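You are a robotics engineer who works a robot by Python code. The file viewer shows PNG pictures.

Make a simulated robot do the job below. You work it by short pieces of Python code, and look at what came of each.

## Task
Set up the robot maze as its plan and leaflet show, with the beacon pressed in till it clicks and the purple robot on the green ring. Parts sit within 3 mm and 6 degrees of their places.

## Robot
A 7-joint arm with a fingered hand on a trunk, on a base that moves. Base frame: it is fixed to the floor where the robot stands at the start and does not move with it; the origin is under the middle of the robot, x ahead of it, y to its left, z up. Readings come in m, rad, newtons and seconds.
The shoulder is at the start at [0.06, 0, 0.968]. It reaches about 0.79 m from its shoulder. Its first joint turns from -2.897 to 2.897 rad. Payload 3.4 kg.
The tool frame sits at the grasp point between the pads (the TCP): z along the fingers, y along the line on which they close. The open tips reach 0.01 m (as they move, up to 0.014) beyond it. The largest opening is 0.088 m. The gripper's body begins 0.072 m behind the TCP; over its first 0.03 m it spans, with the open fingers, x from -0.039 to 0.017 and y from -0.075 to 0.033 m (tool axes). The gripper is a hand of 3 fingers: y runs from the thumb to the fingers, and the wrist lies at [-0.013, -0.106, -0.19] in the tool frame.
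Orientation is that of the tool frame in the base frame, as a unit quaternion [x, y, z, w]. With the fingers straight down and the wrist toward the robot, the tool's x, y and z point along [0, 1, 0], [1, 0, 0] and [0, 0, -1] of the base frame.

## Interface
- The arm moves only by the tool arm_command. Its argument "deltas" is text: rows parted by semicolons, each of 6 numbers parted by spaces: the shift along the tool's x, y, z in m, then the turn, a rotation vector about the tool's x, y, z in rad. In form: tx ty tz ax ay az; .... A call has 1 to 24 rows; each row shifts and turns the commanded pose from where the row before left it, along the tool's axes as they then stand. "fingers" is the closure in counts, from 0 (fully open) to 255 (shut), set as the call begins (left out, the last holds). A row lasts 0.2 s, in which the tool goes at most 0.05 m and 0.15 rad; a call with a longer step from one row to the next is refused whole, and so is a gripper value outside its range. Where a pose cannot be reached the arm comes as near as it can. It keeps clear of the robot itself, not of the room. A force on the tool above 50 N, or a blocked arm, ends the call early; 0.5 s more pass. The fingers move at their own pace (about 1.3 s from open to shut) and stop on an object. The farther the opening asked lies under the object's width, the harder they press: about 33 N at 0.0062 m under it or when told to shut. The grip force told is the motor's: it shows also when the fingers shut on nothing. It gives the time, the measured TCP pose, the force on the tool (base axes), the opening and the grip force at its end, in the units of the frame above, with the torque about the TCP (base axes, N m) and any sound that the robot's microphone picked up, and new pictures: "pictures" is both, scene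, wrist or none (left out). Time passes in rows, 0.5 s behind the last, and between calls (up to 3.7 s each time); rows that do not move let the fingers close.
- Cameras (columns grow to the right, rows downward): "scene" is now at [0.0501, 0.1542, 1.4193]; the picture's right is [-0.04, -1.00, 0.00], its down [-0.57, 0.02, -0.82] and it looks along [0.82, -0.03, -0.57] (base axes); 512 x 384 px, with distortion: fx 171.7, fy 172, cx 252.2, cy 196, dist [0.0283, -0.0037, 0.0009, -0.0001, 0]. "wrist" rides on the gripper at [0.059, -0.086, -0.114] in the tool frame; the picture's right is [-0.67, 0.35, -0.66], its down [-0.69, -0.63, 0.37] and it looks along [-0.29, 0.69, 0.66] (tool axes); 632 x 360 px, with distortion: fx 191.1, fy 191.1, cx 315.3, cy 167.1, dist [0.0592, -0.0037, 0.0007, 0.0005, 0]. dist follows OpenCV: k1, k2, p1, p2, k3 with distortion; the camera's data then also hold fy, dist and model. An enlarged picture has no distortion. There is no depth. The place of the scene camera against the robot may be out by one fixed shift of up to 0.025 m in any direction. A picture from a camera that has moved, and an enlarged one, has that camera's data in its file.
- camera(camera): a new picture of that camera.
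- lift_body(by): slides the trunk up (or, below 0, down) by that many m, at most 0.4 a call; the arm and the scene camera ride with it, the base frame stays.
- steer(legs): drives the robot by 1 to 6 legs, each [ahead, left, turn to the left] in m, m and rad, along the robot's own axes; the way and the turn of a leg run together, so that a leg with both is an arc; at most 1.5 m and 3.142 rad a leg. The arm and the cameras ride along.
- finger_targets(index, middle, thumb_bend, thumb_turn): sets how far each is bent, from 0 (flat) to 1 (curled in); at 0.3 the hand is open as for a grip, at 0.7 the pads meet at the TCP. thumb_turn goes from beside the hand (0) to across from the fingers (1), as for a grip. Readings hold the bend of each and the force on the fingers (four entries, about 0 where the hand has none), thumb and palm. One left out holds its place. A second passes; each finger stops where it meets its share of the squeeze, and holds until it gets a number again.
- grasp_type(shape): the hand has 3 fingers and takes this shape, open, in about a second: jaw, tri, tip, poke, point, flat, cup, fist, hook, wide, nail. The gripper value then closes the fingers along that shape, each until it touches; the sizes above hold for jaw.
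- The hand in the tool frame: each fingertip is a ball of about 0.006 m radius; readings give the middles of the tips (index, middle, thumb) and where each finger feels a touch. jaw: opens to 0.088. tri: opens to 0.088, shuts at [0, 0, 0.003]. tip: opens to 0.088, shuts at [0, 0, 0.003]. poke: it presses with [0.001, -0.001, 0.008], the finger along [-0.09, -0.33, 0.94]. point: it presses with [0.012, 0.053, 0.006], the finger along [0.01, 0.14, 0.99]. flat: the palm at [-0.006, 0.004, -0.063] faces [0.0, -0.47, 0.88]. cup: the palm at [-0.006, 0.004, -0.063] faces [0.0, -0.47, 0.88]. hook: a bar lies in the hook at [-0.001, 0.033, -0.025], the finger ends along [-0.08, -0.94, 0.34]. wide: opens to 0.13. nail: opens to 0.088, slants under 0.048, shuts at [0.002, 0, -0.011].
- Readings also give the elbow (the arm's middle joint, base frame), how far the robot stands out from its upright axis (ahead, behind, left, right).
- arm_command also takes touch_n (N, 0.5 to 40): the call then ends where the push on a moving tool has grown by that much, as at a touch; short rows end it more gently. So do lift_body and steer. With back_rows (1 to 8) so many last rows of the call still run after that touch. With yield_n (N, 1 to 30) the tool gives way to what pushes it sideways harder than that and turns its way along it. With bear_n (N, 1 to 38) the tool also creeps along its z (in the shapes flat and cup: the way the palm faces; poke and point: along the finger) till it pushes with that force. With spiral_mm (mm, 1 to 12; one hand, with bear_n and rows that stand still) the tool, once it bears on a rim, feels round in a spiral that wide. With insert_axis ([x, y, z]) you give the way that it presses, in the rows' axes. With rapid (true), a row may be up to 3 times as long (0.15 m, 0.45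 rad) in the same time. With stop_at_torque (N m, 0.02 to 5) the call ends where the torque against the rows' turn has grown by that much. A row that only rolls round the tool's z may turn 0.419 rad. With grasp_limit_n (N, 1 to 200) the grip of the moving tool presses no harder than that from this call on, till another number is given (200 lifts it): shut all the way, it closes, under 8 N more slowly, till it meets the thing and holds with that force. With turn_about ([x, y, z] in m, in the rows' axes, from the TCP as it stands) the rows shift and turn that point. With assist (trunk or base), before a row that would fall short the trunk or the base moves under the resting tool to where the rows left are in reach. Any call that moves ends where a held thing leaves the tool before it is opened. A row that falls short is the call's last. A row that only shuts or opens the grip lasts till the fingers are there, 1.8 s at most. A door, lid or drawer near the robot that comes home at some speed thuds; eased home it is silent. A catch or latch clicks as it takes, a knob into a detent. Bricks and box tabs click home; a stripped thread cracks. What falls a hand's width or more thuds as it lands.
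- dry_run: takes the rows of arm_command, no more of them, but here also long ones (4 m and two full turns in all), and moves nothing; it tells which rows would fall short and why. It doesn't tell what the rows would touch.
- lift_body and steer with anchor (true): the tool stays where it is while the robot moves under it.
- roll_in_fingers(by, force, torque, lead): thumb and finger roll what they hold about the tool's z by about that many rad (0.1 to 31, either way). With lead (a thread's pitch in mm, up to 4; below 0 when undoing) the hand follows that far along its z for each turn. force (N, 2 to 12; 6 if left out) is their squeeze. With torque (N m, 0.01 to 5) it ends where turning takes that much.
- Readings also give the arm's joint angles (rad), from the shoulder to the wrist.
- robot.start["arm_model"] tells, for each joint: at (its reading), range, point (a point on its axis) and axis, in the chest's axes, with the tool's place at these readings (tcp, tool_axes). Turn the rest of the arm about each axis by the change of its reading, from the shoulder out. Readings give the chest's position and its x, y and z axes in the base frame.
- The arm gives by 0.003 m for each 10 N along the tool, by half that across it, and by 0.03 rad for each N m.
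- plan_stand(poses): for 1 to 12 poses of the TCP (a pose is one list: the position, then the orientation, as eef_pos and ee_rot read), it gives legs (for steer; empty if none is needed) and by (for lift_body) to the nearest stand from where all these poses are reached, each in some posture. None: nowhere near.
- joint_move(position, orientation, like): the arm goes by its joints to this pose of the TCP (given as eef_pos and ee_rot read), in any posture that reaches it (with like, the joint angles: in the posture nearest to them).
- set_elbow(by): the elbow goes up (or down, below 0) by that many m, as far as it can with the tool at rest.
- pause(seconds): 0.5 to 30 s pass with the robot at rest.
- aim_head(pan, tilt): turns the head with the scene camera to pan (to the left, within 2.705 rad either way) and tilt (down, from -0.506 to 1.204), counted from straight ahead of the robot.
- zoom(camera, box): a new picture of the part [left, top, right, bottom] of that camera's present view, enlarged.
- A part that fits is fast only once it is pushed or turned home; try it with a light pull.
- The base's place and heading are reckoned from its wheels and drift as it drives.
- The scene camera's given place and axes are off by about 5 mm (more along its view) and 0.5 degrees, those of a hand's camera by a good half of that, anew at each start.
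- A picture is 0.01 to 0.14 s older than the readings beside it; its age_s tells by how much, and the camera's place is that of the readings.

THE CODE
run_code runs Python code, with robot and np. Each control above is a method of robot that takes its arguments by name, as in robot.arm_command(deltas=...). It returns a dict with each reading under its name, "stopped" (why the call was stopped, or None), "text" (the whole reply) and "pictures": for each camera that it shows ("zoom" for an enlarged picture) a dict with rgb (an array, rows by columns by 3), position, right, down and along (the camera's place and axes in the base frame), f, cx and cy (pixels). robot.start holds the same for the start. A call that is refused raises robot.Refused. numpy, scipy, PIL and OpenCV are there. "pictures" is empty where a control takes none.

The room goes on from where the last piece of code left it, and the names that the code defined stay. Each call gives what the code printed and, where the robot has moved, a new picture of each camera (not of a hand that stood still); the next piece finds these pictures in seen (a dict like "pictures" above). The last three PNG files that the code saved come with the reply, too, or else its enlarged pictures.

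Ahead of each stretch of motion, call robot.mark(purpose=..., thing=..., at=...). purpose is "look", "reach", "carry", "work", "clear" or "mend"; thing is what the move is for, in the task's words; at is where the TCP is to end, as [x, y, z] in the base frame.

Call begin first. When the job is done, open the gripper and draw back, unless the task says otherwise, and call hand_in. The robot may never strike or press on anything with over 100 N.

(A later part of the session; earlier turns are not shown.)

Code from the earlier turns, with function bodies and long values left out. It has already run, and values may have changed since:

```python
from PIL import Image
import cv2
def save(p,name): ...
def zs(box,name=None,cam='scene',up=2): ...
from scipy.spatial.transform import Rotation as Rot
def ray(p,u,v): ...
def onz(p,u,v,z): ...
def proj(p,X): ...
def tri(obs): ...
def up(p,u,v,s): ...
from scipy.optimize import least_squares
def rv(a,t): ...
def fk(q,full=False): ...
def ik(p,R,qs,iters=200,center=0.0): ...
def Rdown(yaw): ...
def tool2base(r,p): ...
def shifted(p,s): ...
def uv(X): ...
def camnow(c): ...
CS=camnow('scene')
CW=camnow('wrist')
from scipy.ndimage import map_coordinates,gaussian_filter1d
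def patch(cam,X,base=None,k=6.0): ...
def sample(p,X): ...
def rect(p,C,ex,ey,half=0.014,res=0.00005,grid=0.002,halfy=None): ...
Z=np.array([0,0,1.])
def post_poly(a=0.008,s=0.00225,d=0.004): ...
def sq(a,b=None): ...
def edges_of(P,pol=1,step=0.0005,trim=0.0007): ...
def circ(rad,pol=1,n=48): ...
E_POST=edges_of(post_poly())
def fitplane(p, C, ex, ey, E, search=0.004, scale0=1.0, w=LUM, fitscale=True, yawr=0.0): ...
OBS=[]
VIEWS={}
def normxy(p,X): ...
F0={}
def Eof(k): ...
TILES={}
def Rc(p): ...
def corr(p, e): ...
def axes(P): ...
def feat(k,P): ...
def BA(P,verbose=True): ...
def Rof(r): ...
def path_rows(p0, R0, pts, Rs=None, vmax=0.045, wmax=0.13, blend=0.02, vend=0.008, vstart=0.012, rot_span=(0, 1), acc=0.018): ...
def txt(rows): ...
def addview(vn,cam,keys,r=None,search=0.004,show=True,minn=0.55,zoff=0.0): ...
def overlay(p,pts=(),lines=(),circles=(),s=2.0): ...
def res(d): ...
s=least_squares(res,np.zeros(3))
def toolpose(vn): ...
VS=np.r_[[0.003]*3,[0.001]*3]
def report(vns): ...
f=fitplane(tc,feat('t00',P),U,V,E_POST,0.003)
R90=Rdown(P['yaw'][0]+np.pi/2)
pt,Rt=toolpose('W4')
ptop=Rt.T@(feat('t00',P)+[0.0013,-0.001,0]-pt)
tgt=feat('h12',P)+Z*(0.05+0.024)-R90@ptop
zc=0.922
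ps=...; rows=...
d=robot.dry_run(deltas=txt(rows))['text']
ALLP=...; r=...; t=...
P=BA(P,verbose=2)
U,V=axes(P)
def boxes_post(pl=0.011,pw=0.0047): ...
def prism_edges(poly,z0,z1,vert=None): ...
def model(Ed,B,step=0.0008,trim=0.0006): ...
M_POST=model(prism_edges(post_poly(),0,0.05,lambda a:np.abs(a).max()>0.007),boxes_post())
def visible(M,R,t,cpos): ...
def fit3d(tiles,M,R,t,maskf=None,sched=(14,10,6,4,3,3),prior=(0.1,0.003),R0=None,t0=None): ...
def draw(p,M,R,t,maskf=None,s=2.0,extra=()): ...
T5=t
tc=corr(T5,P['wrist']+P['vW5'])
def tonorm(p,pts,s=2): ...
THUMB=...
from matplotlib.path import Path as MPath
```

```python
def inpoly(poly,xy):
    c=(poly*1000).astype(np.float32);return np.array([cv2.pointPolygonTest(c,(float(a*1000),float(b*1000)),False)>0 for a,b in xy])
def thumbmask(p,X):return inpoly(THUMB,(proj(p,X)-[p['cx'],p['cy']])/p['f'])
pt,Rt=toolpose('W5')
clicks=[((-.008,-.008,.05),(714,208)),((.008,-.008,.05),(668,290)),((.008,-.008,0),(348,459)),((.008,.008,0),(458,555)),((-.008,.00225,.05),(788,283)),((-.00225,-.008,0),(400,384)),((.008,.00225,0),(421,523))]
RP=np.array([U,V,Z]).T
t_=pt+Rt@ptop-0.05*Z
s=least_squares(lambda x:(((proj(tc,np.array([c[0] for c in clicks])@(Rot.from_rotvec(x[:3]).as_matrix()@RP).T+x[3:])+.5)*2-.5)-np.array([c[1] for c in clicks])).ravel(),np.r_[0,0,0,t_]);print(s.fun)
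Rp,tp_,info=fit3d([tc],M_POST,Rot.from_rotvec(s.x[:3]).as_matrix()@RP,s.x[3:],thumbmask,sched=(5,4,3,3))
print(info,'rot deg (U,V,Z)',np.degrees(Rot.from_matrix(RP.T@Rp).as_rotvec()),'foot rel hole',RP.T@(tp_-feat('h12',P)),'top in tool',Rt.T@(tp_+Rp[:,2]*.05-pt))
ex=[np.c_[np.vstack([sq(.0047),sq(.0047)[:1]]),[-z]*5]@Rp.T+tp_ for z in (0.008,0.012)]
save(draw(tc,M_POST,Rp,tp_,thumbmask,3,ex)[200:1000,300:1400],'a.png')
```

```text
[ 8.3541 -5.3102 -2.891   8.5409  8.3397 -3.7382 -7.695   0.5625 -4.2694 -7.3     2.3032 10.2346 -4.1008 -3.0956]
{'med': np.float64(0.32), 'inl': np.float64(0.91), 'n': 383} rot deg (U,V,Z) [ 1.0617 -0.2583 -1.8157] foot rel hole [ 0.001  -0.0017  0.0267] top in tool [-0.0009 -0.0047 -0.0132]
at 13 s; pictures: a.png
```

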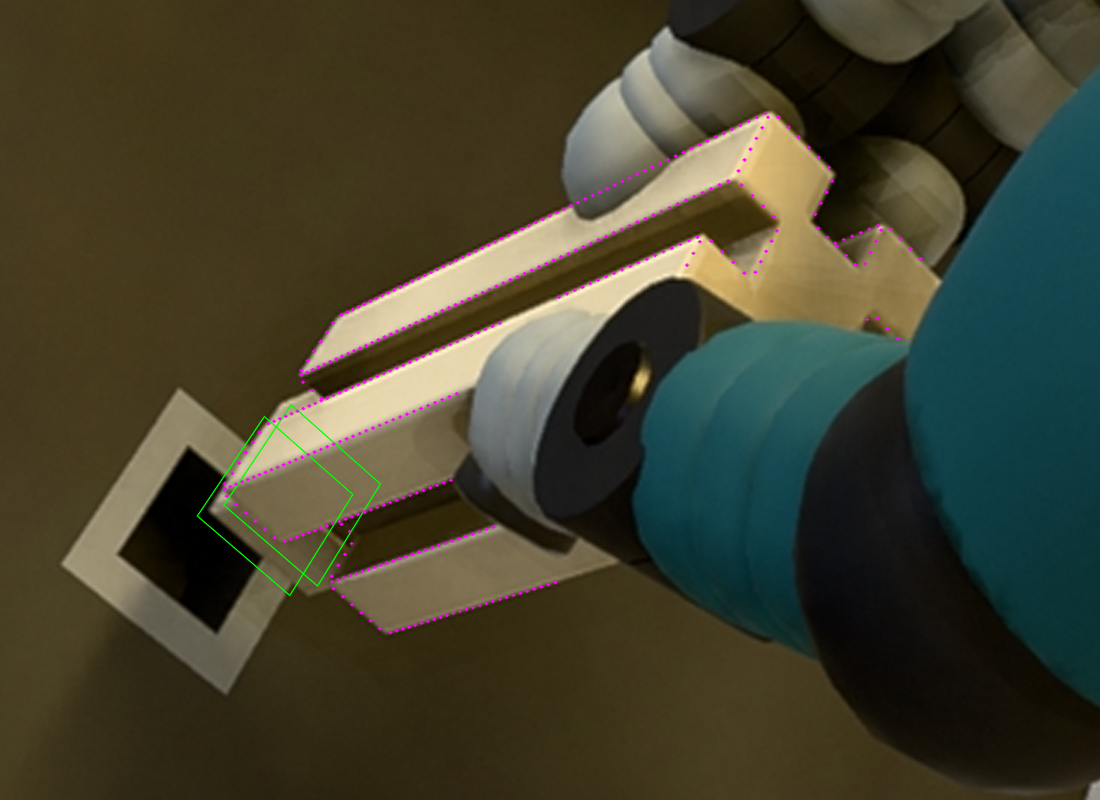

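```python
def fit3d(tiles,M,R,t,maskf=None,sched=(14,10,6,4,3,3),prior=(0.1,0.003),R0=None,t0=None,zprior=None):
    R0=R if R0 is None else R0;t0=t if t0 is None else t0
    ims=[cv2.GaussianBlur(p['rgb'].astype(np.float32),(0,0),0.5)/130 for p in tiles]
    for w in sched:
        data=[]
        for p,im in zip(tiles,ims):
            vis=visible(M,R,t,p['position']);Xw=M['X']@R.T+t;a=proj(p,Xw);b=proj(p,Xw+M['T']@R.T*0.0005);tn=b-a;ln=np.linalg.norm(tn,axis=1);tn/=ln[:,None];n=np.stack([-tn[:,1],tn[:,0]],1)
            Hh,Ww=im.shape[:2];vis&=(a[:,0]>w+2)&(a[:,0]<Ww-w-3)&(a[:,1]>w+2)&(a[:,1]<Hh-w-3)
            if maskf is not None:vis&=~maskf(p,Xw)
            idx=np.where(vis)[0]
            if not len(idx):continue
            ts=np.arange(-w-1,w+1.01,0.25);g=0
            for o in (-1.5,0,1.5):
                Q=a[idx,None,:]+ts[None,:,None]*n[idx,None,:]+o*tn[idx,None,:]
                g=g+cv2.remap(im,Q[...,0].astype(np.float32),Q[...,1].astype(np.float32),cv2.INTER_CUBIC)/3
            g=np.linalg.norm(gaussian_filter1d(g,2,axis=1,order=1),axis=2)*4
            pk=(g[:,1:-1]>g[:,:-2])&(g[:,1:-1]>=g[:,2:])&(g[:,1:-1]>0.035)
            sc=np.where(pk,np.minimum(g[:,1:-1],0.25)*np.exp(-(ts[1:-1]/(0.6*w))**2/2),0);k=sc.argmax(1)+1;ok=sc.max(1)>0;ar=np.arange(len(k))
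            y0,y1,y2=g[ar,k-1],g[ar,k],g[ar,k+1];off=ts[k]+0.25*0.5*(y0-y2)/(y0-2*y1+y2-1e-9)
            data.append((p,idx[ok],(a[idx]+off[:,None]*n[idx])[ok],n[idx][ok],np.minimum(y1[ok],0.25)/0.25,len(idx)))
        def res(x):
            R2=Rot.from_rotvec(x[:3]).as_matrix()@R;t2=t+x[3:]
            return np.concatenate([((proj(p,M['X'][i]@R2.T+t2)-q)*n).sum(1)*np.sqrt(ww) for p,i,q,n,ww,_ in data]+[Rot.from_matrix(R2@R0.T).as_rotvec()/prior[0],(t2-t0)/prior[1]])
        def rho(z):
            c=max(0.4,w/5)**2;o=np.stack([c*np.log1p(z/c),1/(1+z/c),-1/c/(1+z/c)**2]);o[0,-6:]=z[-6:];o[1,-6:]=1;o[2,-6:]=0;return o
        s=least_squares(res,np.zeros(6),x_scale=[.01]*3+[.001]*3,loss=rho)
        R=Rot.from_rotvec(s.x[:3]).as_matrix()@R;t=t+s.x[3:]
    e=s.fun[:-6];return R,t,dict(med=float(np.median(np.abs(e)).round(2)),inl=float(((np.abs(e)<0.8).sum()/sum(d[5] for d in data)).round(2)),n=len(e))
Rp,tp_,info=fit3d([tc],M_POST,Rp,tp_,thumbmask,sched=(4,3,3,2))
print(info,'rot deg (U,V,Z)',np.degrees(Rot.from_matrix(RP.T@Rp).as_rotvec()),'foot rel hole',RP.T@(tp_-feat('h12',P)),'top in tool',Rt.T@(tp_+Rp[:,2]*.05-pt))
cb=corr(VIEWS['W5'],P['wrist']+P['vW5']);cb['rgb']=CW['rgb']
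X=feat('P13',P)-0.05*Z;tt=corr(patch('wrist',X+0.025*Z,cb),P['wrist']+P['vW5'])
Rq,tq,info=fit3d([tt],M_POST,RP,X,None,sched=(4,3,3,2))
print(info,np.degrees(Rot.from_matrix(RP.T@Rq).as_rotvec()),RP.T@(tq-X))
save(draw(tt,M_POST,Rq,tq,None,2),'a.png')
SS=patch('scene',tp_+0.02*Z,corr(camnow('scene'),P['scene']));Image.fromarray(SS['rgb']).resize((1280,960),Image.LANCZOS).save('b.png')
```

```text
{'med': 0.09, 'inl': 0.95, 'n': 384} rot deg (U,V,Z) [ 1.1    -0.2321 -2.051 ] foot rel hole [ 0.0008 -0.0016  0.0264] top in tool [-0.001  -0.0046 -0.0129]
{'med': 0.08, 'inl': 0.72, 'n': 451} [ 0.0143 -0.0281  0.0445] [ 0.0002 -0.0005  0.0004]
at 13 s; pictures: a.png, b.png
```

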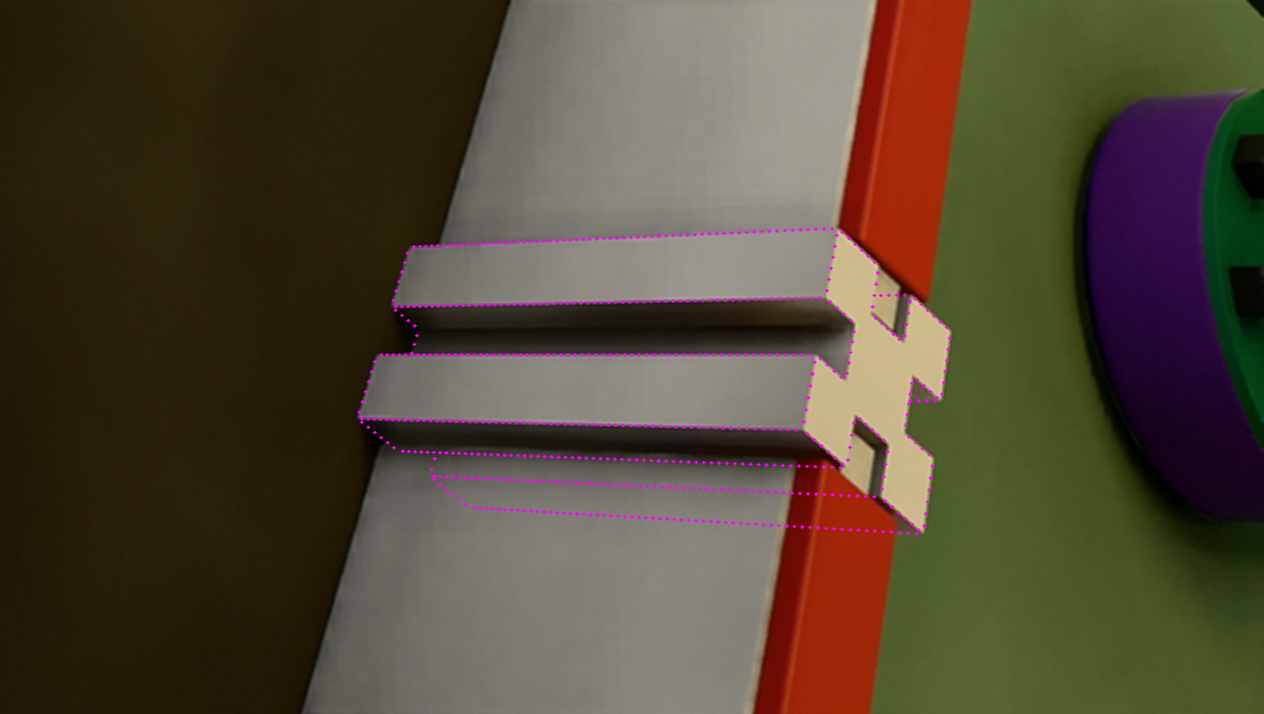

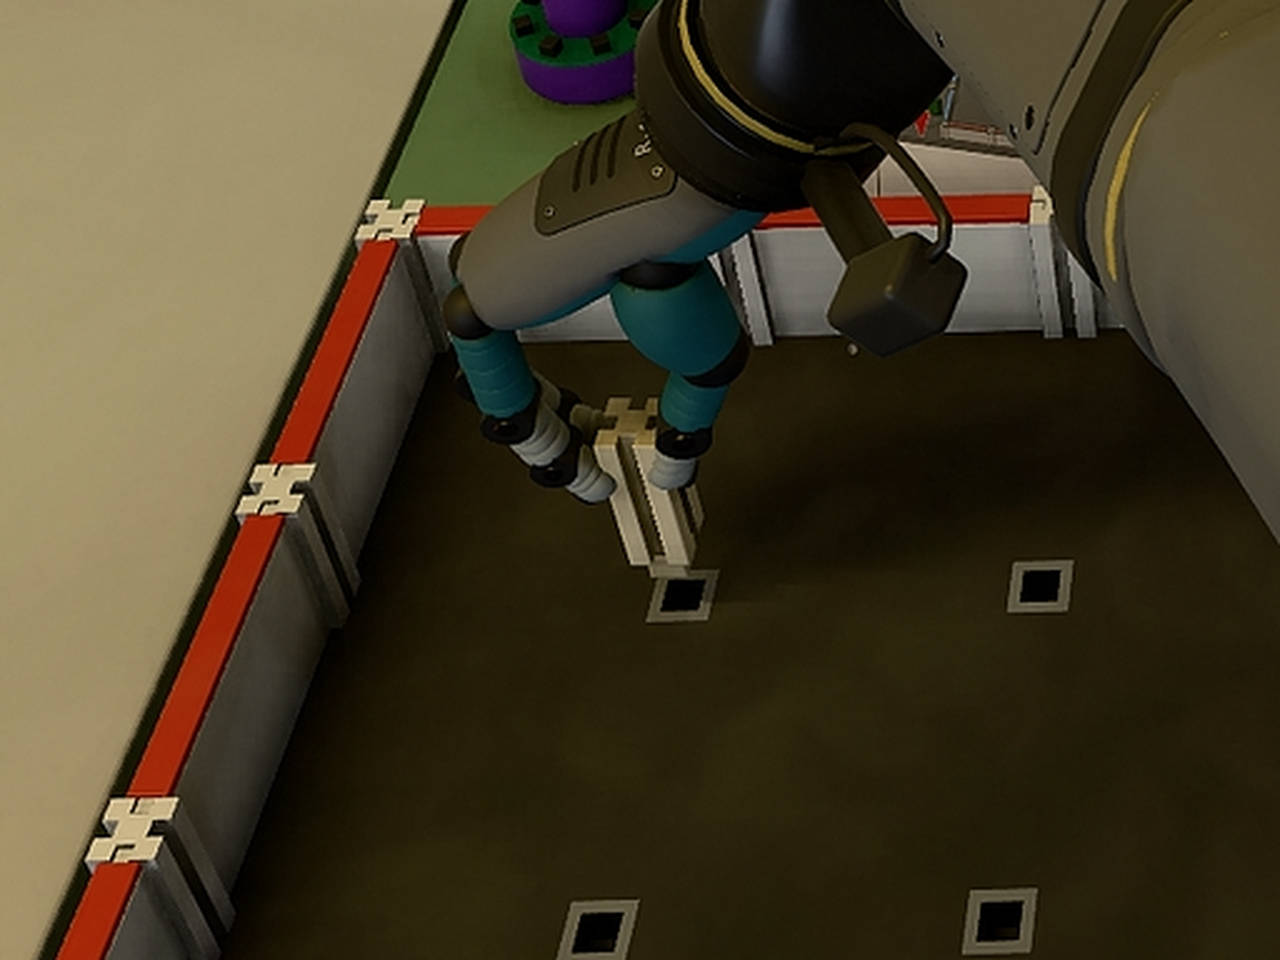

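```python
addview('S5','scene',[k for k in F0 if k[0] in 'Ph' and k!='h12']+['h12','t10','t11','t20','t21','t30','t31','t01'],None,show=False,minn=0.7)
P=BA(P,verbose=2);U,V=axes(P);RP=np.array([U,V,Z]).T
for k in ['t00','t01','t10','t11']:
    tt=corr(TILES['W1',k],P['wrist']+P['vW1']);X=feat(k,P)-0.05*Z
    Rq,tq,info=fit3d([tt],M_POST,RP,X,None,sched=(4,3,3,2),prior=(0.1,0.01))
    print(k,info,np.degrees(Rot.from_matrix(RP.T@Rq).as_rotvec()),RP.T@(tq-X),np.linalg.norm(tq-tt['position'])/np.linalg.norm(X-tt['position']))
tc=corr(T5,P['wrist']+P['vW5']);sc=corr(SS,P['scene']+P['vS5']);pt,Rt=toolpose('W5')
def mask2(p,X):return thumbmask(p,X) if p['position'][2]<1.3 else np.zeros(len(X),bool)
for tl in ([tc],[tc,sc]):
    Rp,tp_,info=fit3d(tl,M_POST,Rp,tp_,mask2,sched=(3,3,2,2))
    print(info,'rot deg (U,V,Z)',np.degrees(Rot.from_matrix(RP.T@Rp).as_rotvec()),'foot rel hole',RP.T@(tp_-feat('h12',P))*1000,'top in tool',Rt.T@(tp_+Rp[:,2]*.05-pt))
save(draw(sc,M_POST,Rp,tp_,None,8)[1100:2100,1600:2600],'a.png')
```

```text
O [0.5205 0.5658 0.7966] +- [0.0014 0.0015 0.003 ]
yaw [0.2807] +- [0.0021]
pitch [0.1001] +- [0.0002]
hp [0.05] +- [0.0001]
zt [0.8465] +- [0.003]
scene [-0.0067  0.0002  0.0021 -0.0006  0.0107 -0.0017] +- [0.0022 0.0026 0.0024 0.0013 0.0027 0.0022]
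wrist [-0.0017  0.0047 -0.0006  0.0003  0.0001 -0.0001] +- [0.0019 0.0016 0.0019 0.002  0.0013 0.0021]
W5 5 rms mm 0.024 max 0.05 [ 0.96    0.5136 -0.0199 -0.5591  0.0788  0.2437]
S5 21 rms mm 0.048 max 0.13 [-0.3736 -0.0686  0.2157  0.0605  0.0367 -0.029 ]
t00 {'med': 0.13, 'inl': 0.98, 'n': 592} [0.0797 0.0985 0.0895] [ 0.0001 -0.0003  0.0008] 0.9974764972183936
t01 {'med': 0.11, 'inl': 0.95, 'n': 585} [ 0.2434  0.1434 -0.0081] [ 0.0002 -0.0005  0.0012] 0.9964832711059503
t10 {'med': 0.07, 'inl': 0.98, 'n': 598} [0.0635 0.0278 0.0846] [ 0.     -0.0003  0.0008] 0.9974656150978409
t11 {'med': 0.09, 'inl': 0.99, 'n': 586} [0.1271 0.0339 0.1118] [-0.0001  0.      0.0002] 0.9996876742687452
{'med': 0.09, 'inl': 0.95, 'n': 384} rot deg (U,V,Z) [ 1.096  -0.2357 -2.051 ] foot rel hole [ 0.8159 -1.6013 26.4352] top in tool [-0.001  -0.0046 -0.0129]
{'med': 0.14, 'inl': 0.87, 'n': 951} rot deg (U,V,Z) [ 0.9935 -0.4609 -1.9949] foot rel hole [ 0.5835 -1.4319 25.9405] top in tool [-0.0012 -0.0042 -0.0124]
at 13 s; pictures: m.png, a.png
```

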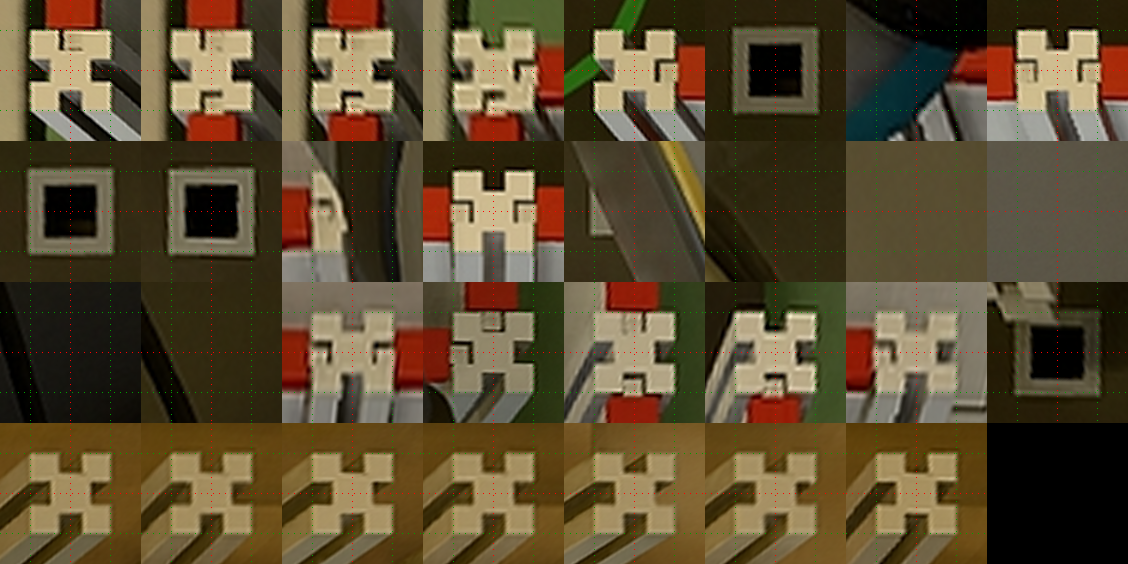

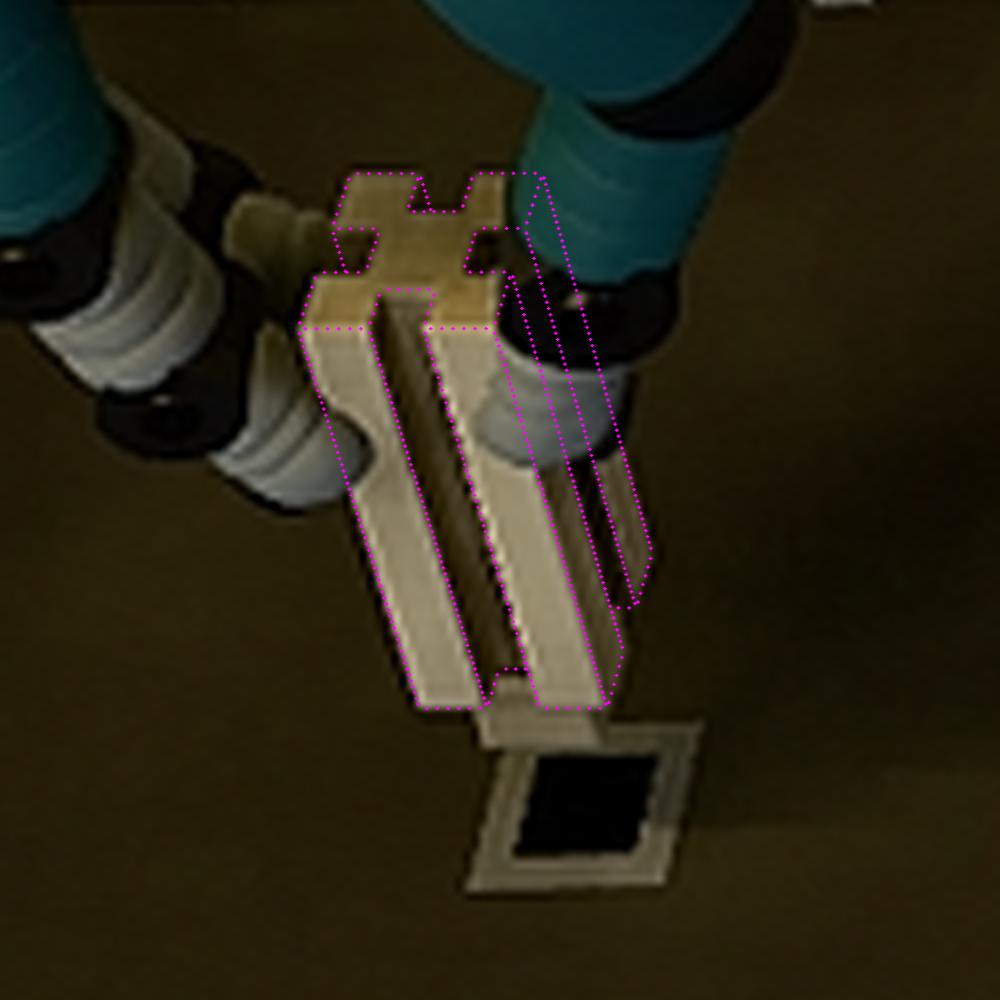

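```python
def tool_for(pt,Rt,Rp,tp,Rg,tg):
    Rn=Rg@Rp.T@Rt;return tg+Rg@Rp.T@(pt-tp),Rn
INH=(Rt.T@Rp,Rt.T@(tp_-pt))
goal=feat('h12',P)+Z*0.012
pg,Rg=tool_for(pt,Rt,Rp,tp_,RP,goal)
rows,ps=path_rows(pt,Rt,[pg+Z*0.005,pg],Rg,blend=0.003,vstart=0.006,vend=0.003,acc=0.003,rot_span=(0,0.7));print(len(rows))
r=robot.arm_command(deltas=txt(rows));print(r['text'])
NV=[5]
def look(r,keys=None,show=False,scene=False):
    global P,U,V,RP
    NV[0]+=1;vn=f'W{NV[0]}'
    addview(vn,'wrist',keys if keys is not None else STATIC(),r,search=0.005,show=show,minn=0.6)
    P=PNP(P,vn);return vn
def PNP(P,vn):
    p=VIEWS[vn];ob=[(k,xy) for v_,k,xy in OBS if v_==vn]
    if not ob:P['v'+vn]=np.zeros(6);print('NO FEATURES');return P
    X0=np.array([feat(k,P) for k,_ in ob]);xy=np.array([x for _,x in ob])
    def res(e):
        c=corr(p,P[p['cam']]+e);X=X0-c['position'];d=X@c['along'];er=np.stack([X@c['right'],X@c['down']],1)/d[:,None]-xy
        return np.r_[(er/np.hypot(0.00035,0.00008/d)[:,None]).ravel(),e/VS]
    s=least_squares(res,np.zeros(6),x_scale=0.001,loss='soft_l1',f_scale=2);P['v'+vn]=s.x
    cov=np.linalg.inv(s.jac.T@s.jac)
    print(vn,[k for k,_ in ob],'res',np.abs(s.fun[:-6]).max().round(1),'e',(s.x*1000).round(1),'sd',(np.sqrt(np.diag(cov))[3:]*1000).round(2));return P
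FREE=['h11','h12','h21','h22','h31','h32','h41','h42','bh','t10','t20','t30','t01','t11','t21','t31']
def STATIC():return ALLP+FREE
def viewcam(vn):
    c=corr(VIEWS[vn],P[VIEWS[vn]['cam']]+P['v'+vn]);c['rgb']=(CW if c['cam']=='wrist' else CS)['rgb'];return c
def tile(vn,X,k=6.0):
    cam=VIEWS[vn]['cam'];return corr(patch(cam,X,viewcam(vn),k),P[cam]+P['v'+vn])
def heldpost(vn,hole,inh=None,sched=(10,6,4,3,2,2),name='a.png'):
    pt,Rt=toolpose(vn);inh=inh or INH;Rp=Rt@inh[0];tp=pt+Rt@inh[1]
    tc=tile(vn,tp+0.02*Z)
    Rp,tp,info=fit3d([tc],M_POST,Rp,tp,thumbmask,sched=sched)
    tp=tc['position']+(tp-tc['position'])*1.003
    print(info,'rot deg',np.degrees(Rot.from_matrix(RP.T@Rp).as_rotvec()).round(2),'foot',(RP.T@(tp-feat(hole,P))*1000).round(2),'peg',(RP.T@(tp-0.01*Rp[:,2]-feat(hole,P))*1000).round(2),'top in tool',(Rt.T@(tp+Rp[:,2]*.05-pt)*1000).round(2))
    if name:save(draw(tc,M_POST,Rp,tp,thumbmask,2)[50:680,250:1050],name)
    return pt,Rt,Rp,tp
vn=look(r);pt,Rt,Rp,tp_=heldpost(vn,'h12');print((pt-pg)*1000,Rot.from_matrix(Rt@Rg.T).as_rotvec())
```

```text
3
t: 13.9
eef_pos: [0.7377, 0.5285, 0.8482]
ee_rot: [-0.16, 0.987, 0.004, -0.01]
wrist_force: [0.4, -0.3, 0.0]
moment: [-0.03, -0.02, 0.02]
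width: 0.0072
finger_force: 33.3
shape: jaw
bend: [0.69, 0.69, 0.64, 1.0]
finger forces: [21.3, 8.6, 0.0, 0.0, 29.7, 0.0]
fingertips: [[0.0053, 0.008, 0.0031], [-0.0078, 0.0073, 0.0026], [0.0026, -0.0111, 0.0022]]
touch: [[0.0051, 0.005, 0.0026], [-0.0081, 0.0048, 0.0023], [0.0019, -0.0106, 0.0019]]
joint angles: [-0.572, 0.913, -0.147, 0.979, 0.813, 1.091, -1.431]
elbow: [0.5619, 0.2232, 1.1004]
joints allow a turn about the tool's z of: [2.443, -0.349]
trunk travel left (down, up): [-0.441, 0.149]
robot x, y, heading: [0.353, 0.0357, 0.287]
stands out: [0.571, 0.256, 0.406, 0.241]
chest position: [0.3539, 0.0378, 0.9688]
chest axes: [[0.9587, 0.2845, -0.0001], [-0.2845, 0.9587, -0.0011], [-0.0003, 0.0011, 1.0]]
head pan, tilt: [-0.037, 0.613]
W6 ['P01', 'P02', 'P13', 'h11'] res 0.3 e [ 1.8  1.1 -0.5  0.9 -0.   0.3] sd [0.42 0.29 0.09]
{'med': 0.09, 'inl': 0.9, 'n': 379} rot deg [-0.18  0.28  0.93] foot [ 0.21 -0.08 11.77] peg [ 0.16 -0.11  1.77] top in tool [ -1.55  -4.14 -12.15]
[-0.1488 -0.5317  0.058 ] [0.0013 0.0031 0.0038]
at 14 s; pictures: scene, wrist, m.png, a.png
```

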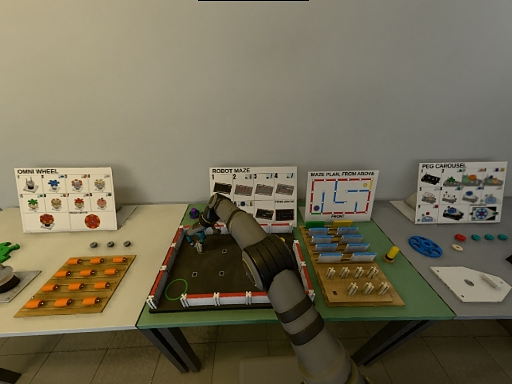

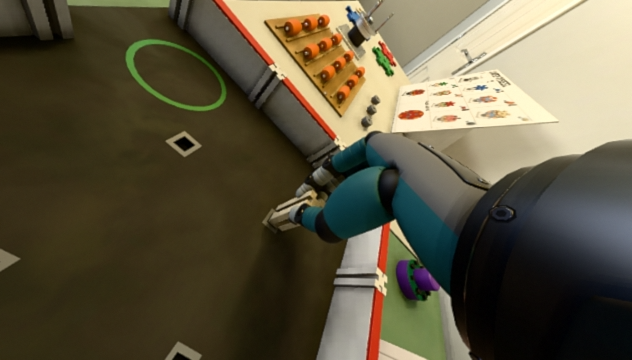

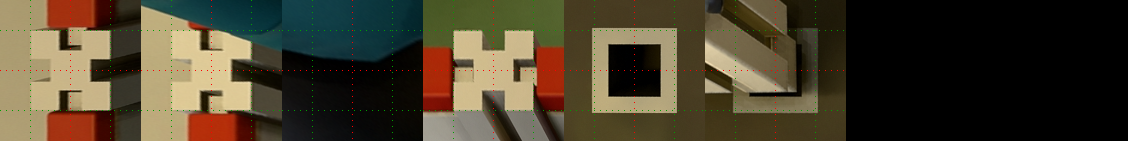

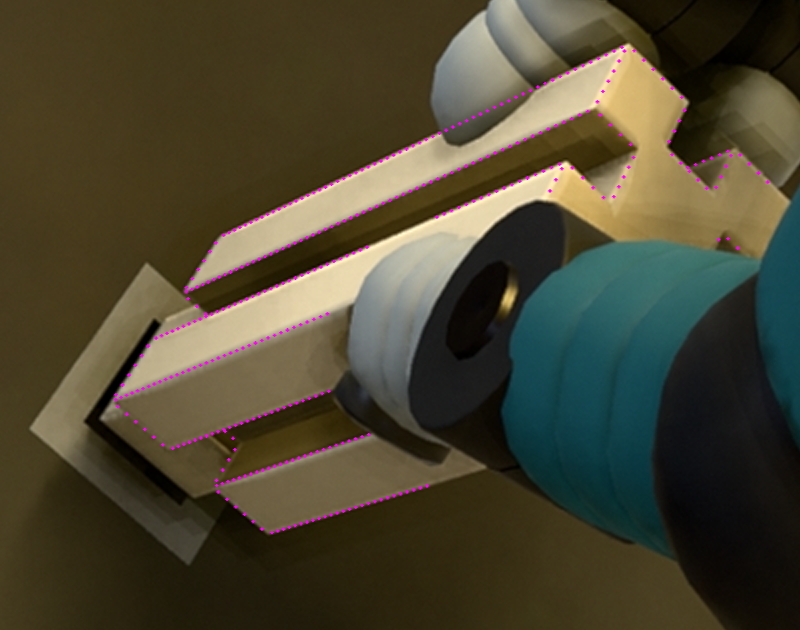

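```python
def part_rows(pt,Rt,Rp,tp,poses):
    rows=[];pp,RR=pt,Rt
    for Rg,tg in poses:
        pn,Rn=tool_for(pt,Rt,Rp,tp,Rg,tg);rows.append(np.r_[RR.T@(pn-pp),Rot.from_matrix(RR.T@Rn).as_rotvec()]);pp,RR=pn,Rn
    return rows,pp
INH=(Rt.T@Rp,Rt.T@(tp_-pt))
h=feat('h12',P)
rows,pe=part_rows(pt,Rt,Rp,tp_,[(RP,h+Z*z) for z in (0.0105,0.007,0.003,-0.001,-0.004)])
robot.mark(purpose='work',thing='post 1',at=[float(v) for v in pe])
r=robot.arm_command(deltas=txt(rows),touch_n=12);print(r['text'])
vn=look(r);pt,Rt,Rp,tp_=heldpost(vn,'h12')
```

```text
t: 15.4
eef_pos: [0.7373, 0.5287, 0.8361]
ee_rot: [-0.151, 0.988, 0.004, -0.006]
wrist_force: [-0.7, 1.2, 5.1]
moment: [0.0, -0.01, -0.03]
width: 0.007
finger_force: 32.9
shape: jaw
bend: [0.69, 0.69, 0.64, 1.0]
finger forces: [22.3, 9.1, 0.1, 0.0, 29.9, 0.0]
fingertips: [[0.0053, 0.008, 0.0031], [-0.0078, 0.0073, 0.0026], [0.0016, -0.0106, 0.0026]]
touch: [[0.0047, 0.0058, 0.0026], [-0.008, 0.0049, 0.0016], [0.0006, -0.0113, 0.0028]]
joint angles: [-0.6, 0.916, -0.192, 1.025, 0.871, 1.051, -1.468]
elbow: [0.5601, 0.2274, 1.1001]
joints allow a turn about the tool's z of: [2.443, -0.349]
trunk travel left (down, up): [-0.441, 0.149]
robot x, y, heading: [0.353, 0.0357, 0.287]
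stands out: [0.566, 0.256, 0.405, 0.241]
chest position: [0.3542, 0.0388, 0.9687]
chest axes: [[0.9586, 0.2846, 0.0004], [-0.2846, 0.9586, -0.001], [-0.0007, 0.0008, 1.0]]
head pan, tilt: [-0.037, 0.613]
W7 ['P01', 'P02', 'P13', 'h11'] res 0.3 e [ 0.1  1.8 -0.2  1.3  1.4 -0.7] sd [0.42 0.27 0.09]
{'med': 0.09, 'inl': 0.89, 'n': 373} rot deg [0.15 0.73 0.07] foot [ 0.16  0.27 -0.15] peg [  0.03   0.3  -10.15] top in tool [ -1.71  -4.17 -12.71]
at 15 s; pictures: scene, wrist, m.png, a.png
```

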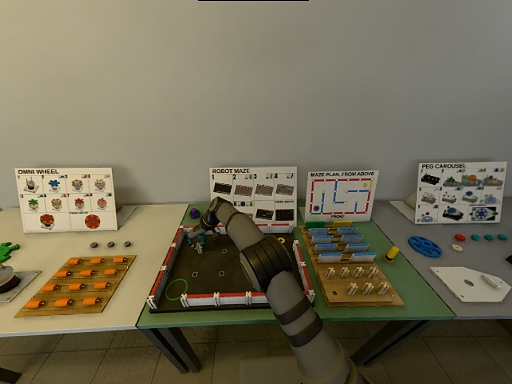

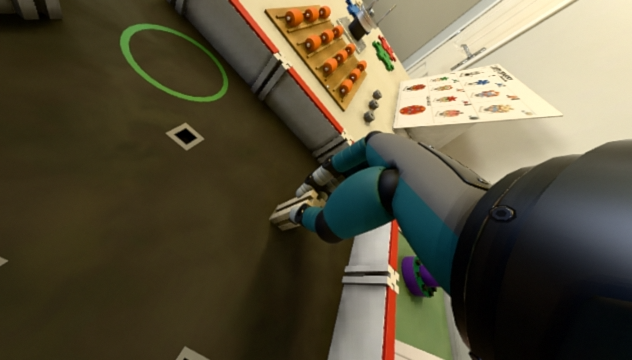

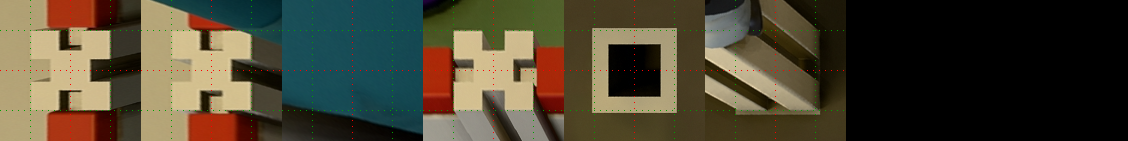

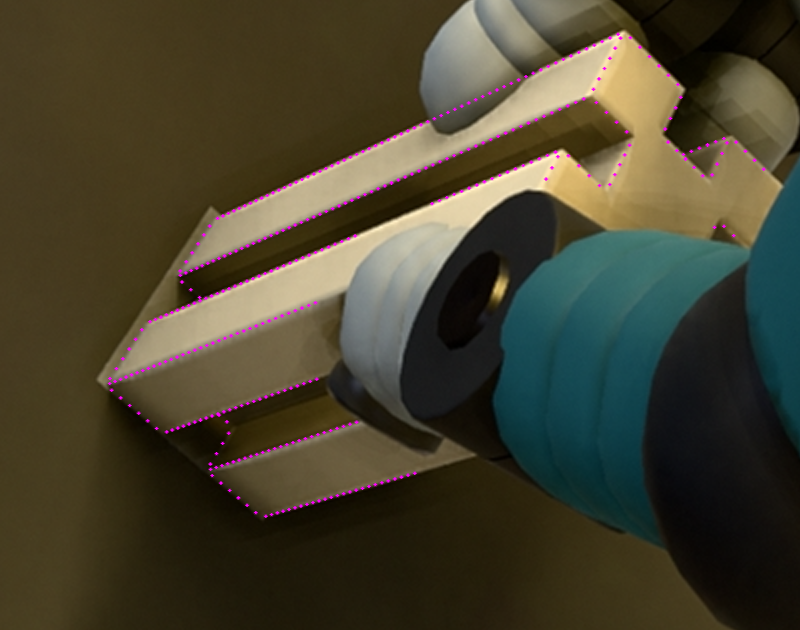

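```python
def brief(r):
    keep=('stop','sound','click','heard','thud','short','felt','sank','touch_n','eef_pos','wrist_force','mean force','moment','width','finger_force','finger forces','joint angles','trunk travel')
    base=('t','ee_rot','shape','bend','fingertips','touch','elbow','robot x, y, heading','stands out','chest position','chest axes','head pan, tilt',"joints allow a turn about the tool's z of")
    print('stopped:',r['stopped'],'|',' | '.join(l for l in r['text'].split('\n') if l.split(':')[0] not in base))
r=robot.arm_command(deltas='0 0 0.002 0 0 0; 0 0 0.002 0 0 0; 0 0 0 0 0 0',touch_n=12);brief(r)
vn=look(r);pt,Rt,Rp,tp_=heldpost(vn,'h12')
```

```text
stopped: None | eef_pos: [0.7365, 0.5278, 0.836] | wrist_force: [0.7, 0.5, 12.0] | moment: [0.01, -0.01, -0.02] | width: 0.0069 | finger_force: 33.0 | finger forces: [22.0, 9.3, 0.1, 0.0, 31.3, 0.0] | joint angles: [-0.604, 0.92, -0.194, 1.018, 0.867, 1.052, -1.461] | trunk travel left (down, up): [-0.441, 0.149]
W8 ['P01', 'P02', 'P13', 'h11'] res 0.5 e [ 1.5  1.2  0.  -0.3 -0.3  0.2] sd [0.4  0.26 0.09]
{'med': 0.1, 'inl': 0.9, 'n': 363} rot deg [0.09 0.13 1.62] foot [ 0.04  0.22 -0.13] peg [  0.01   0.24 -10.13] top in tool [ -2.14  -3.96 -13.25]
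at 16 s; pictures: scene, wrist, m.png, a.png
```

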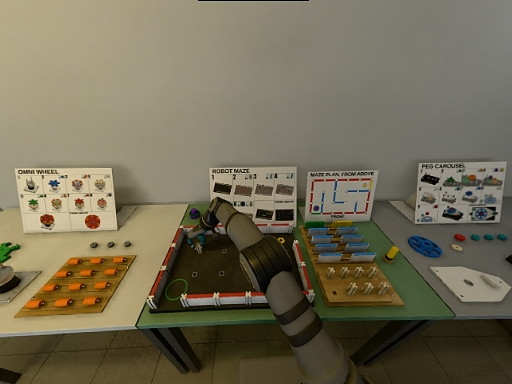

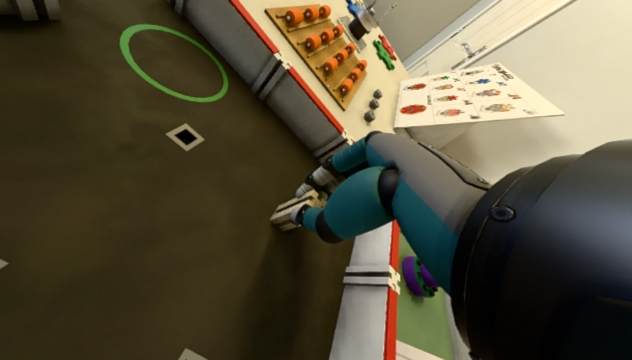

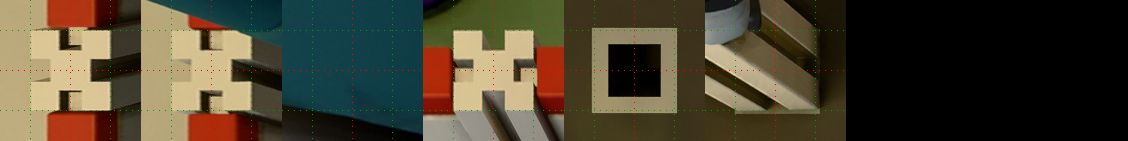

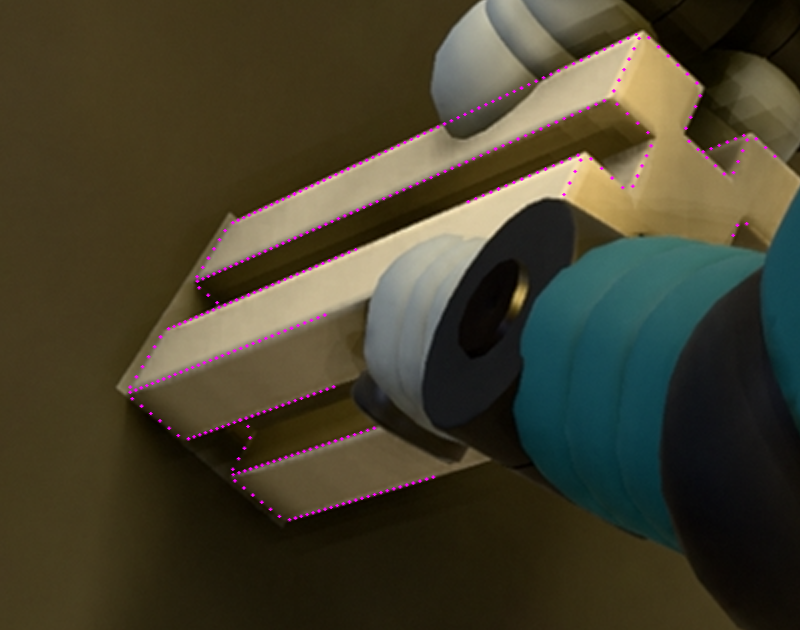

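```python
def apply(cmd,rows):
    p,R=cmd
    for w in rows:p=p+R@np.array(w[:3]);R=R@Rot.from_rotvec(w[3:]).as_matrix()
    return p,R
CMD=apply(toolpose('W6'),rows+[np.array([0,0,.004,0,0,0])]);print(CMD[0],pt)
LOG=[]
def run(rows,**kw):
    global CMD
    assert len(rows)<=24,len(rows)
    r=robot.arm_command(deltas=txt(rows),**kw);CMD=apply(CMD,rows);brief(r);LOG.append((CMD,r['eef_pos'],r['ee_rot'],r['stopped']))
    print('   read-cmd',((r['eef_pos']-CMD[0])*1000).round(1),(Rot.from_matrix(Rof(r)@CMD[1].T).as_rotvec()*1000).round(1))
    return r
def dry(rows):
    d=robot.dry_run(deltas=txt(rows))['text']
    if not d.startswith('every row'):print(d);raise SystemExit('not in reach')
def L(x):return [float(v) for v in x]
def vertrow(cmd,dz):return np.r_[cmd[1].T@(Z*dz),0,0,0]
R90=Rdown(P['yaw'][0]+np.pi/2)
GP=np.array([-0.001,-0.0028,-0.012])
def release_and_go(pt,tgt,Rg,zc,fingers,thing,nxt,blend=(0.02,0.03),rot_span=(0.15,0.85),wait=1,off=np.zeros(3),hold=0.0008):
    # unload the press while the fingers open, rise, travel and come down at the next grasp
    dz=max(0,pt[2]-CMD[0][2]-hold)
    r0=[vertrow(CMD,dz)]+[np.zeros(6)]*wait;c=apply(CMD,r0)
    tg=tgt+off
    rows,ps=path_rows(c[0],c[1],[np.r_[c[0][:2],zc],np.r_[tg[:2],zc],tg],Rg,blend=list(blend),vstart=0.012,acc=0.015,vend=0.006,rot_span=rot_span)
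    return r0,rows,ps
tgt=feat('t01',P)-R90@GP
r0,rows,ps=release_and_go(pt,tgt,R90,0.888,175,'post 1','post 2');print(len(rows),((ps-P['O'])@RP).round(3))
dry(r0+rows)
robot.mark(purpose='clear',thing='post 1',at=L(pt));r=run(r0,fingers=175)
robot.mark(purpose='reach',thing='post 2',at=L(tgt));r=run(rows)
FREE.remove('h12')
vn=look(r);pt,Rt=toolpose(vn);print('post in tool',Rt.T@(feat('t01',P)-pt),'vis-cmd',(pt-CMD[0])*1000,Rot.from_matrix(Rt@CMD[1].T).as_rotvec())
```

```text
[0.7377 0.5286 0.8265] [0.7375 0.5282 0.8333]
17 [[0.096 0.198 0.047]
 [0.096 0.198 0.073]
 [0.124 0.191 0.091]
 [0.165 0.181 0.091]
 [0.206 0.171 0.091]
 [0.247 0.161 0.091]
 [0.288 0.15  0.091]
 [0.329 0.14  0.091]
 [0.37  0.13  0.091]
 [0.412 0.119 0.091]
 [0.453 0.109 0.091]
 [0.494 0.099 0.091]
 [0.535 0.089 0.091]
 [0.576 0.078 0.09 ]
 [0.593 0.074 0.063]
 [0.593 0.074 0.044]
 [0.593 0.074 0.038]]
stopped: None | eef_pos: [0.7372, 0.5271, 0.836] | wrist_force: [0.7, -0.4, -0.6] | moment: [-0.02, 0.01, 0.03] | width: 0.0214 | finger_force: 0.1 | finger forces: [0.0, 0.1, 0.0, 0.0, 0.1, 0.0] | joint angles: [-0.604, 0.92, -0.194, 1.016, 0.86, 1.059, -1.454] | trunk travel left (down, up): [-0.441, 0.149]
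   read-cmd [-0.5 -1.5  3.5] [-2.9  1.  -1.2]
stopped: None | eef_pos: [0.7543, 0.0153, 0.8365] | wrist_force: [0.1, 0.8, 0.6] | moment: [0.01, -0.03, 0.03] | width: 0.0284 | finger_force: 0.1 | finger forces: [0.2, 0.0, 0.0, 0.0, 0.0, 0.1] | joint angles: [0.175, 0.497, -0.55, 1.784, 0.726, 1.468, -2.571] | trunk travel left (down, up): [-0.441, 0.149]
   read-cmd [-1.7 -1.3  2. ] [-1.7 -2.3 -3.7]
W9 ['P30', 'P40', 'P50', 'h11', 'h21', 'h22', 'h31', 'h41', 't10', 't20', 't01', 't11'] res 0.9 e [ 0.4  2.2  1.  -0.5 -0.5 -0.5] sd [0.09 0.1  0.07]
post in tool [-0.0025 -0.0003 -0.0108] vis-cmd [-0.7167 -2.8413  1.1474] [-0.     -0.0031 -0.0025]
at 22 s; pictures: scene, wrist, m.png
```

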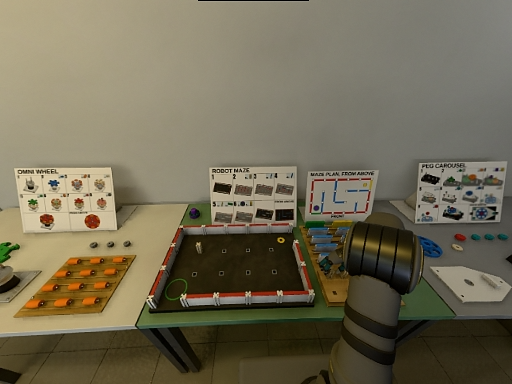

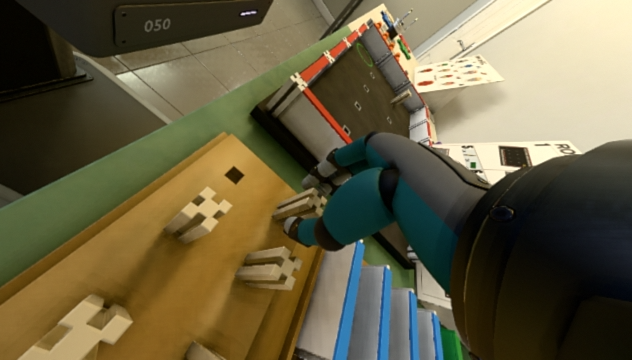

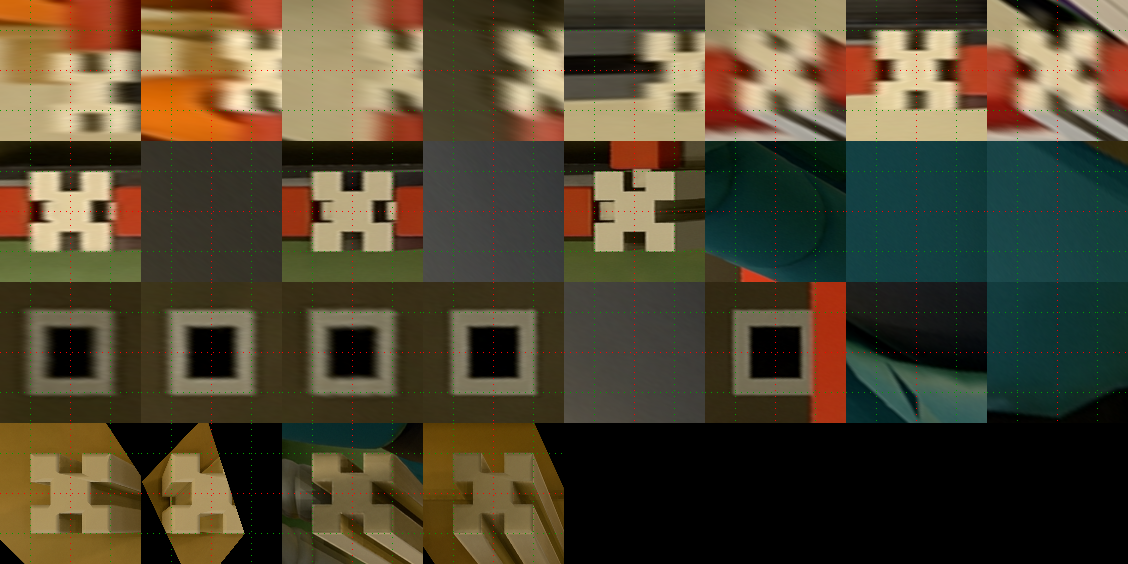

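```python
import os
_look=look
def look(*a,**k):
    vn=_look(*a,**k)
    if os.path.exists('m.png'):os.remove('m.png')
    return vn
OFF={}
OFF['tray']=CMD[0]-pt
def close_row(pt,Rt,X,GP,Rg):
    pn=X-Rg@GP;return np.r_[Rt.T@(pn-pt),Rot.from_matrix(Rt.T@Rg).as_rotvec()]
row=close_row(pt,Rt,feat('t01',P),GP,R90);print(row)
r=run([row,np.zeros(6)],fingers=255,grasp_limit_n=16);print(r['fingertips'],r.get('touch'))
FREE.remove('t01')
vn=look(r);pt,Rt=toolpose(vn)
P['tmp']=feat('t01',P)-0.05*Z
F0k='t01'
_feat=feat
def feat(k,P):
    if k.startswith('f_'):return _feat(k[2:],P)-0.05*Z
    return _feat(k,P)
del P['tmp']
INH=(Rt.T@RP,Rt.T@(feat('f_t01',P)-pt))
pt,Rt,Rp,tp_=heldpost(vn,'f_t01',sched=(14,10,6,4,3,2,2))
```

```text
[-0.0015  0.0025  0.0011 -0.0009  0.0029 -0.0025]
stopped: None | eef_pos: [0.758, 0.0189, 0.8363] | wrist_force: [-0.1, 0.5, 0.0] | moment: [0.02, 0.01, 0.0] | width: 0.0079 | finger_force: 8.8 | finger forces: [0.0, 1.0, 0.0, 0.1, 1.7, 0.1] | joint angles: [0.169, 0.501, -0.545, 1.784, 0.73, 1.463, -2.566] | trunk travel left (down, up): [-0.441, 0.149]
   read-cmd [ 1.3 -0.6  3. ] [ 0.3 -5.  -6.2]
[[0.0055, 0.01, 0.004], [-0.0089, 0.0101, 0.004], [-0.0003, -0.0141, 0.0033]] [None, [-0.0076, 0.0044, 0.0035], [-0.001, -0.0097, -0.0012]]
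W10 ['P10', 'P30', 'P40', 'P50', 'h11', 'h21', 'h22', 'h31', 'h41', 't10', 't11'] res 0.9 e [ 0.3  1.6  1.4 -0.3  0.7 -1.2] sd [0.1  0.11 0.12]
{'med': 0.08, 'inl': 0.92, 'n': 375} rot deg [0.21 0.96 2.62] foot [0.85 0.31 0.17] peg [ 0.68  0.34 -9.83] top in tool [ -0.56  -4.7  -12.5 ]
at 23 s; pictures: scene, wrist, a.png
```

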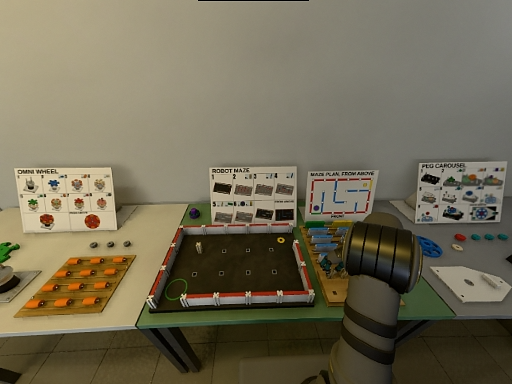

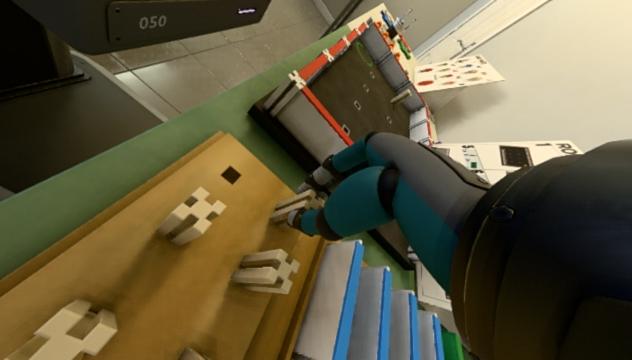

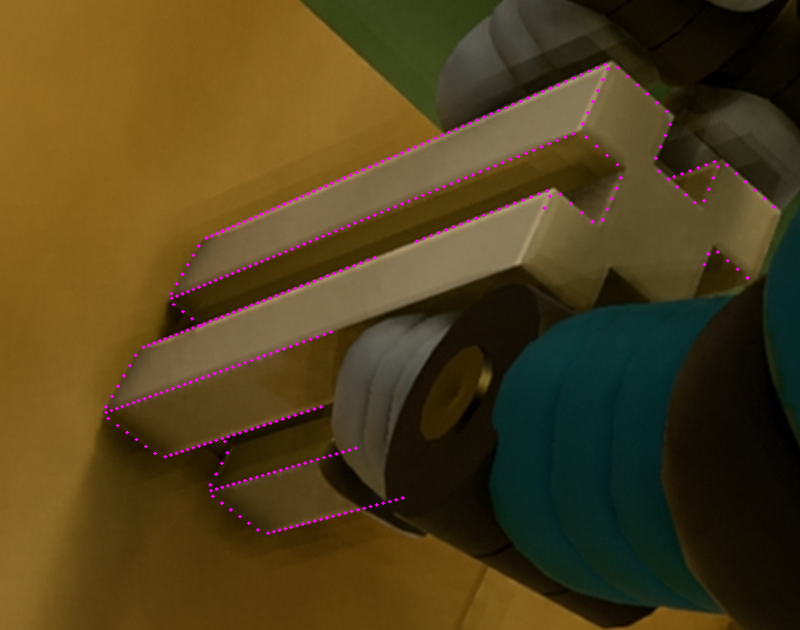

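```python
r=run([np.zeros(6)]);print(r['fingertips'],r.get('touch'))
INH=(Rt.T@Rp,Rt.T@(tp_-pt))
vn=look(r);pt,Rt,Rp,tp_=heldpost(vn,'f_t01',sched=(14,10,6,4,3,2,2))
```

```text
stopped: None | eef_pos: [0.758, 0.019, 0.8362] | wrist_force: [0.0, 1.6, 0.8] | mean force: [-0.09, -0.04, -0.05] | moment: [0.04, 0.02, -0.04] | width: 0.0069 | finger_force: 11.1 | finger forces: [8.5, 5.3, 0.1, 0.0, 15.1, 0.1] | joint angles: [0.171, 0.501, -0.545, 1.784, 0.731, 1.463, -2.566] | trunk travel left (down, up): [-0.441, 0.149]
   read-cmd [ 1.3 -0.5  2.9] [ 0.3 -5.  -6.2]
[[0.0063, 0.0082, 0.0026], [-0.0085, 0.0072, 0.0019], [0.0005, -0.009, 0.0012]] [[0.0045, 0.0049, 0.0028], [-0.0062, 0.0059, 0.0042], [-0.001, -0.0086, -0.0003]]
W11 ['P01', 'P10', 'P30', 'P40', 'P50', 'h11', 'h21', 'h22', 'h31', 'h41', 't10', 't11'] res 0.9 e [ 0.3  1.5  1.4 -0.4  0.7 -1.2] sd [0.1  0.1  0.12]
{'med': 0.09, 'inl': 0.98, 'n': 392} rot deg [ 1.53  0.64 12.33] foot [ 0.05 -0.13  1.22] peg [-0.09  0.12 -8.77] top in tool [  1.09  -3.86 -13.68]
at 24 s; pictures: scene, wrist, a.png
```

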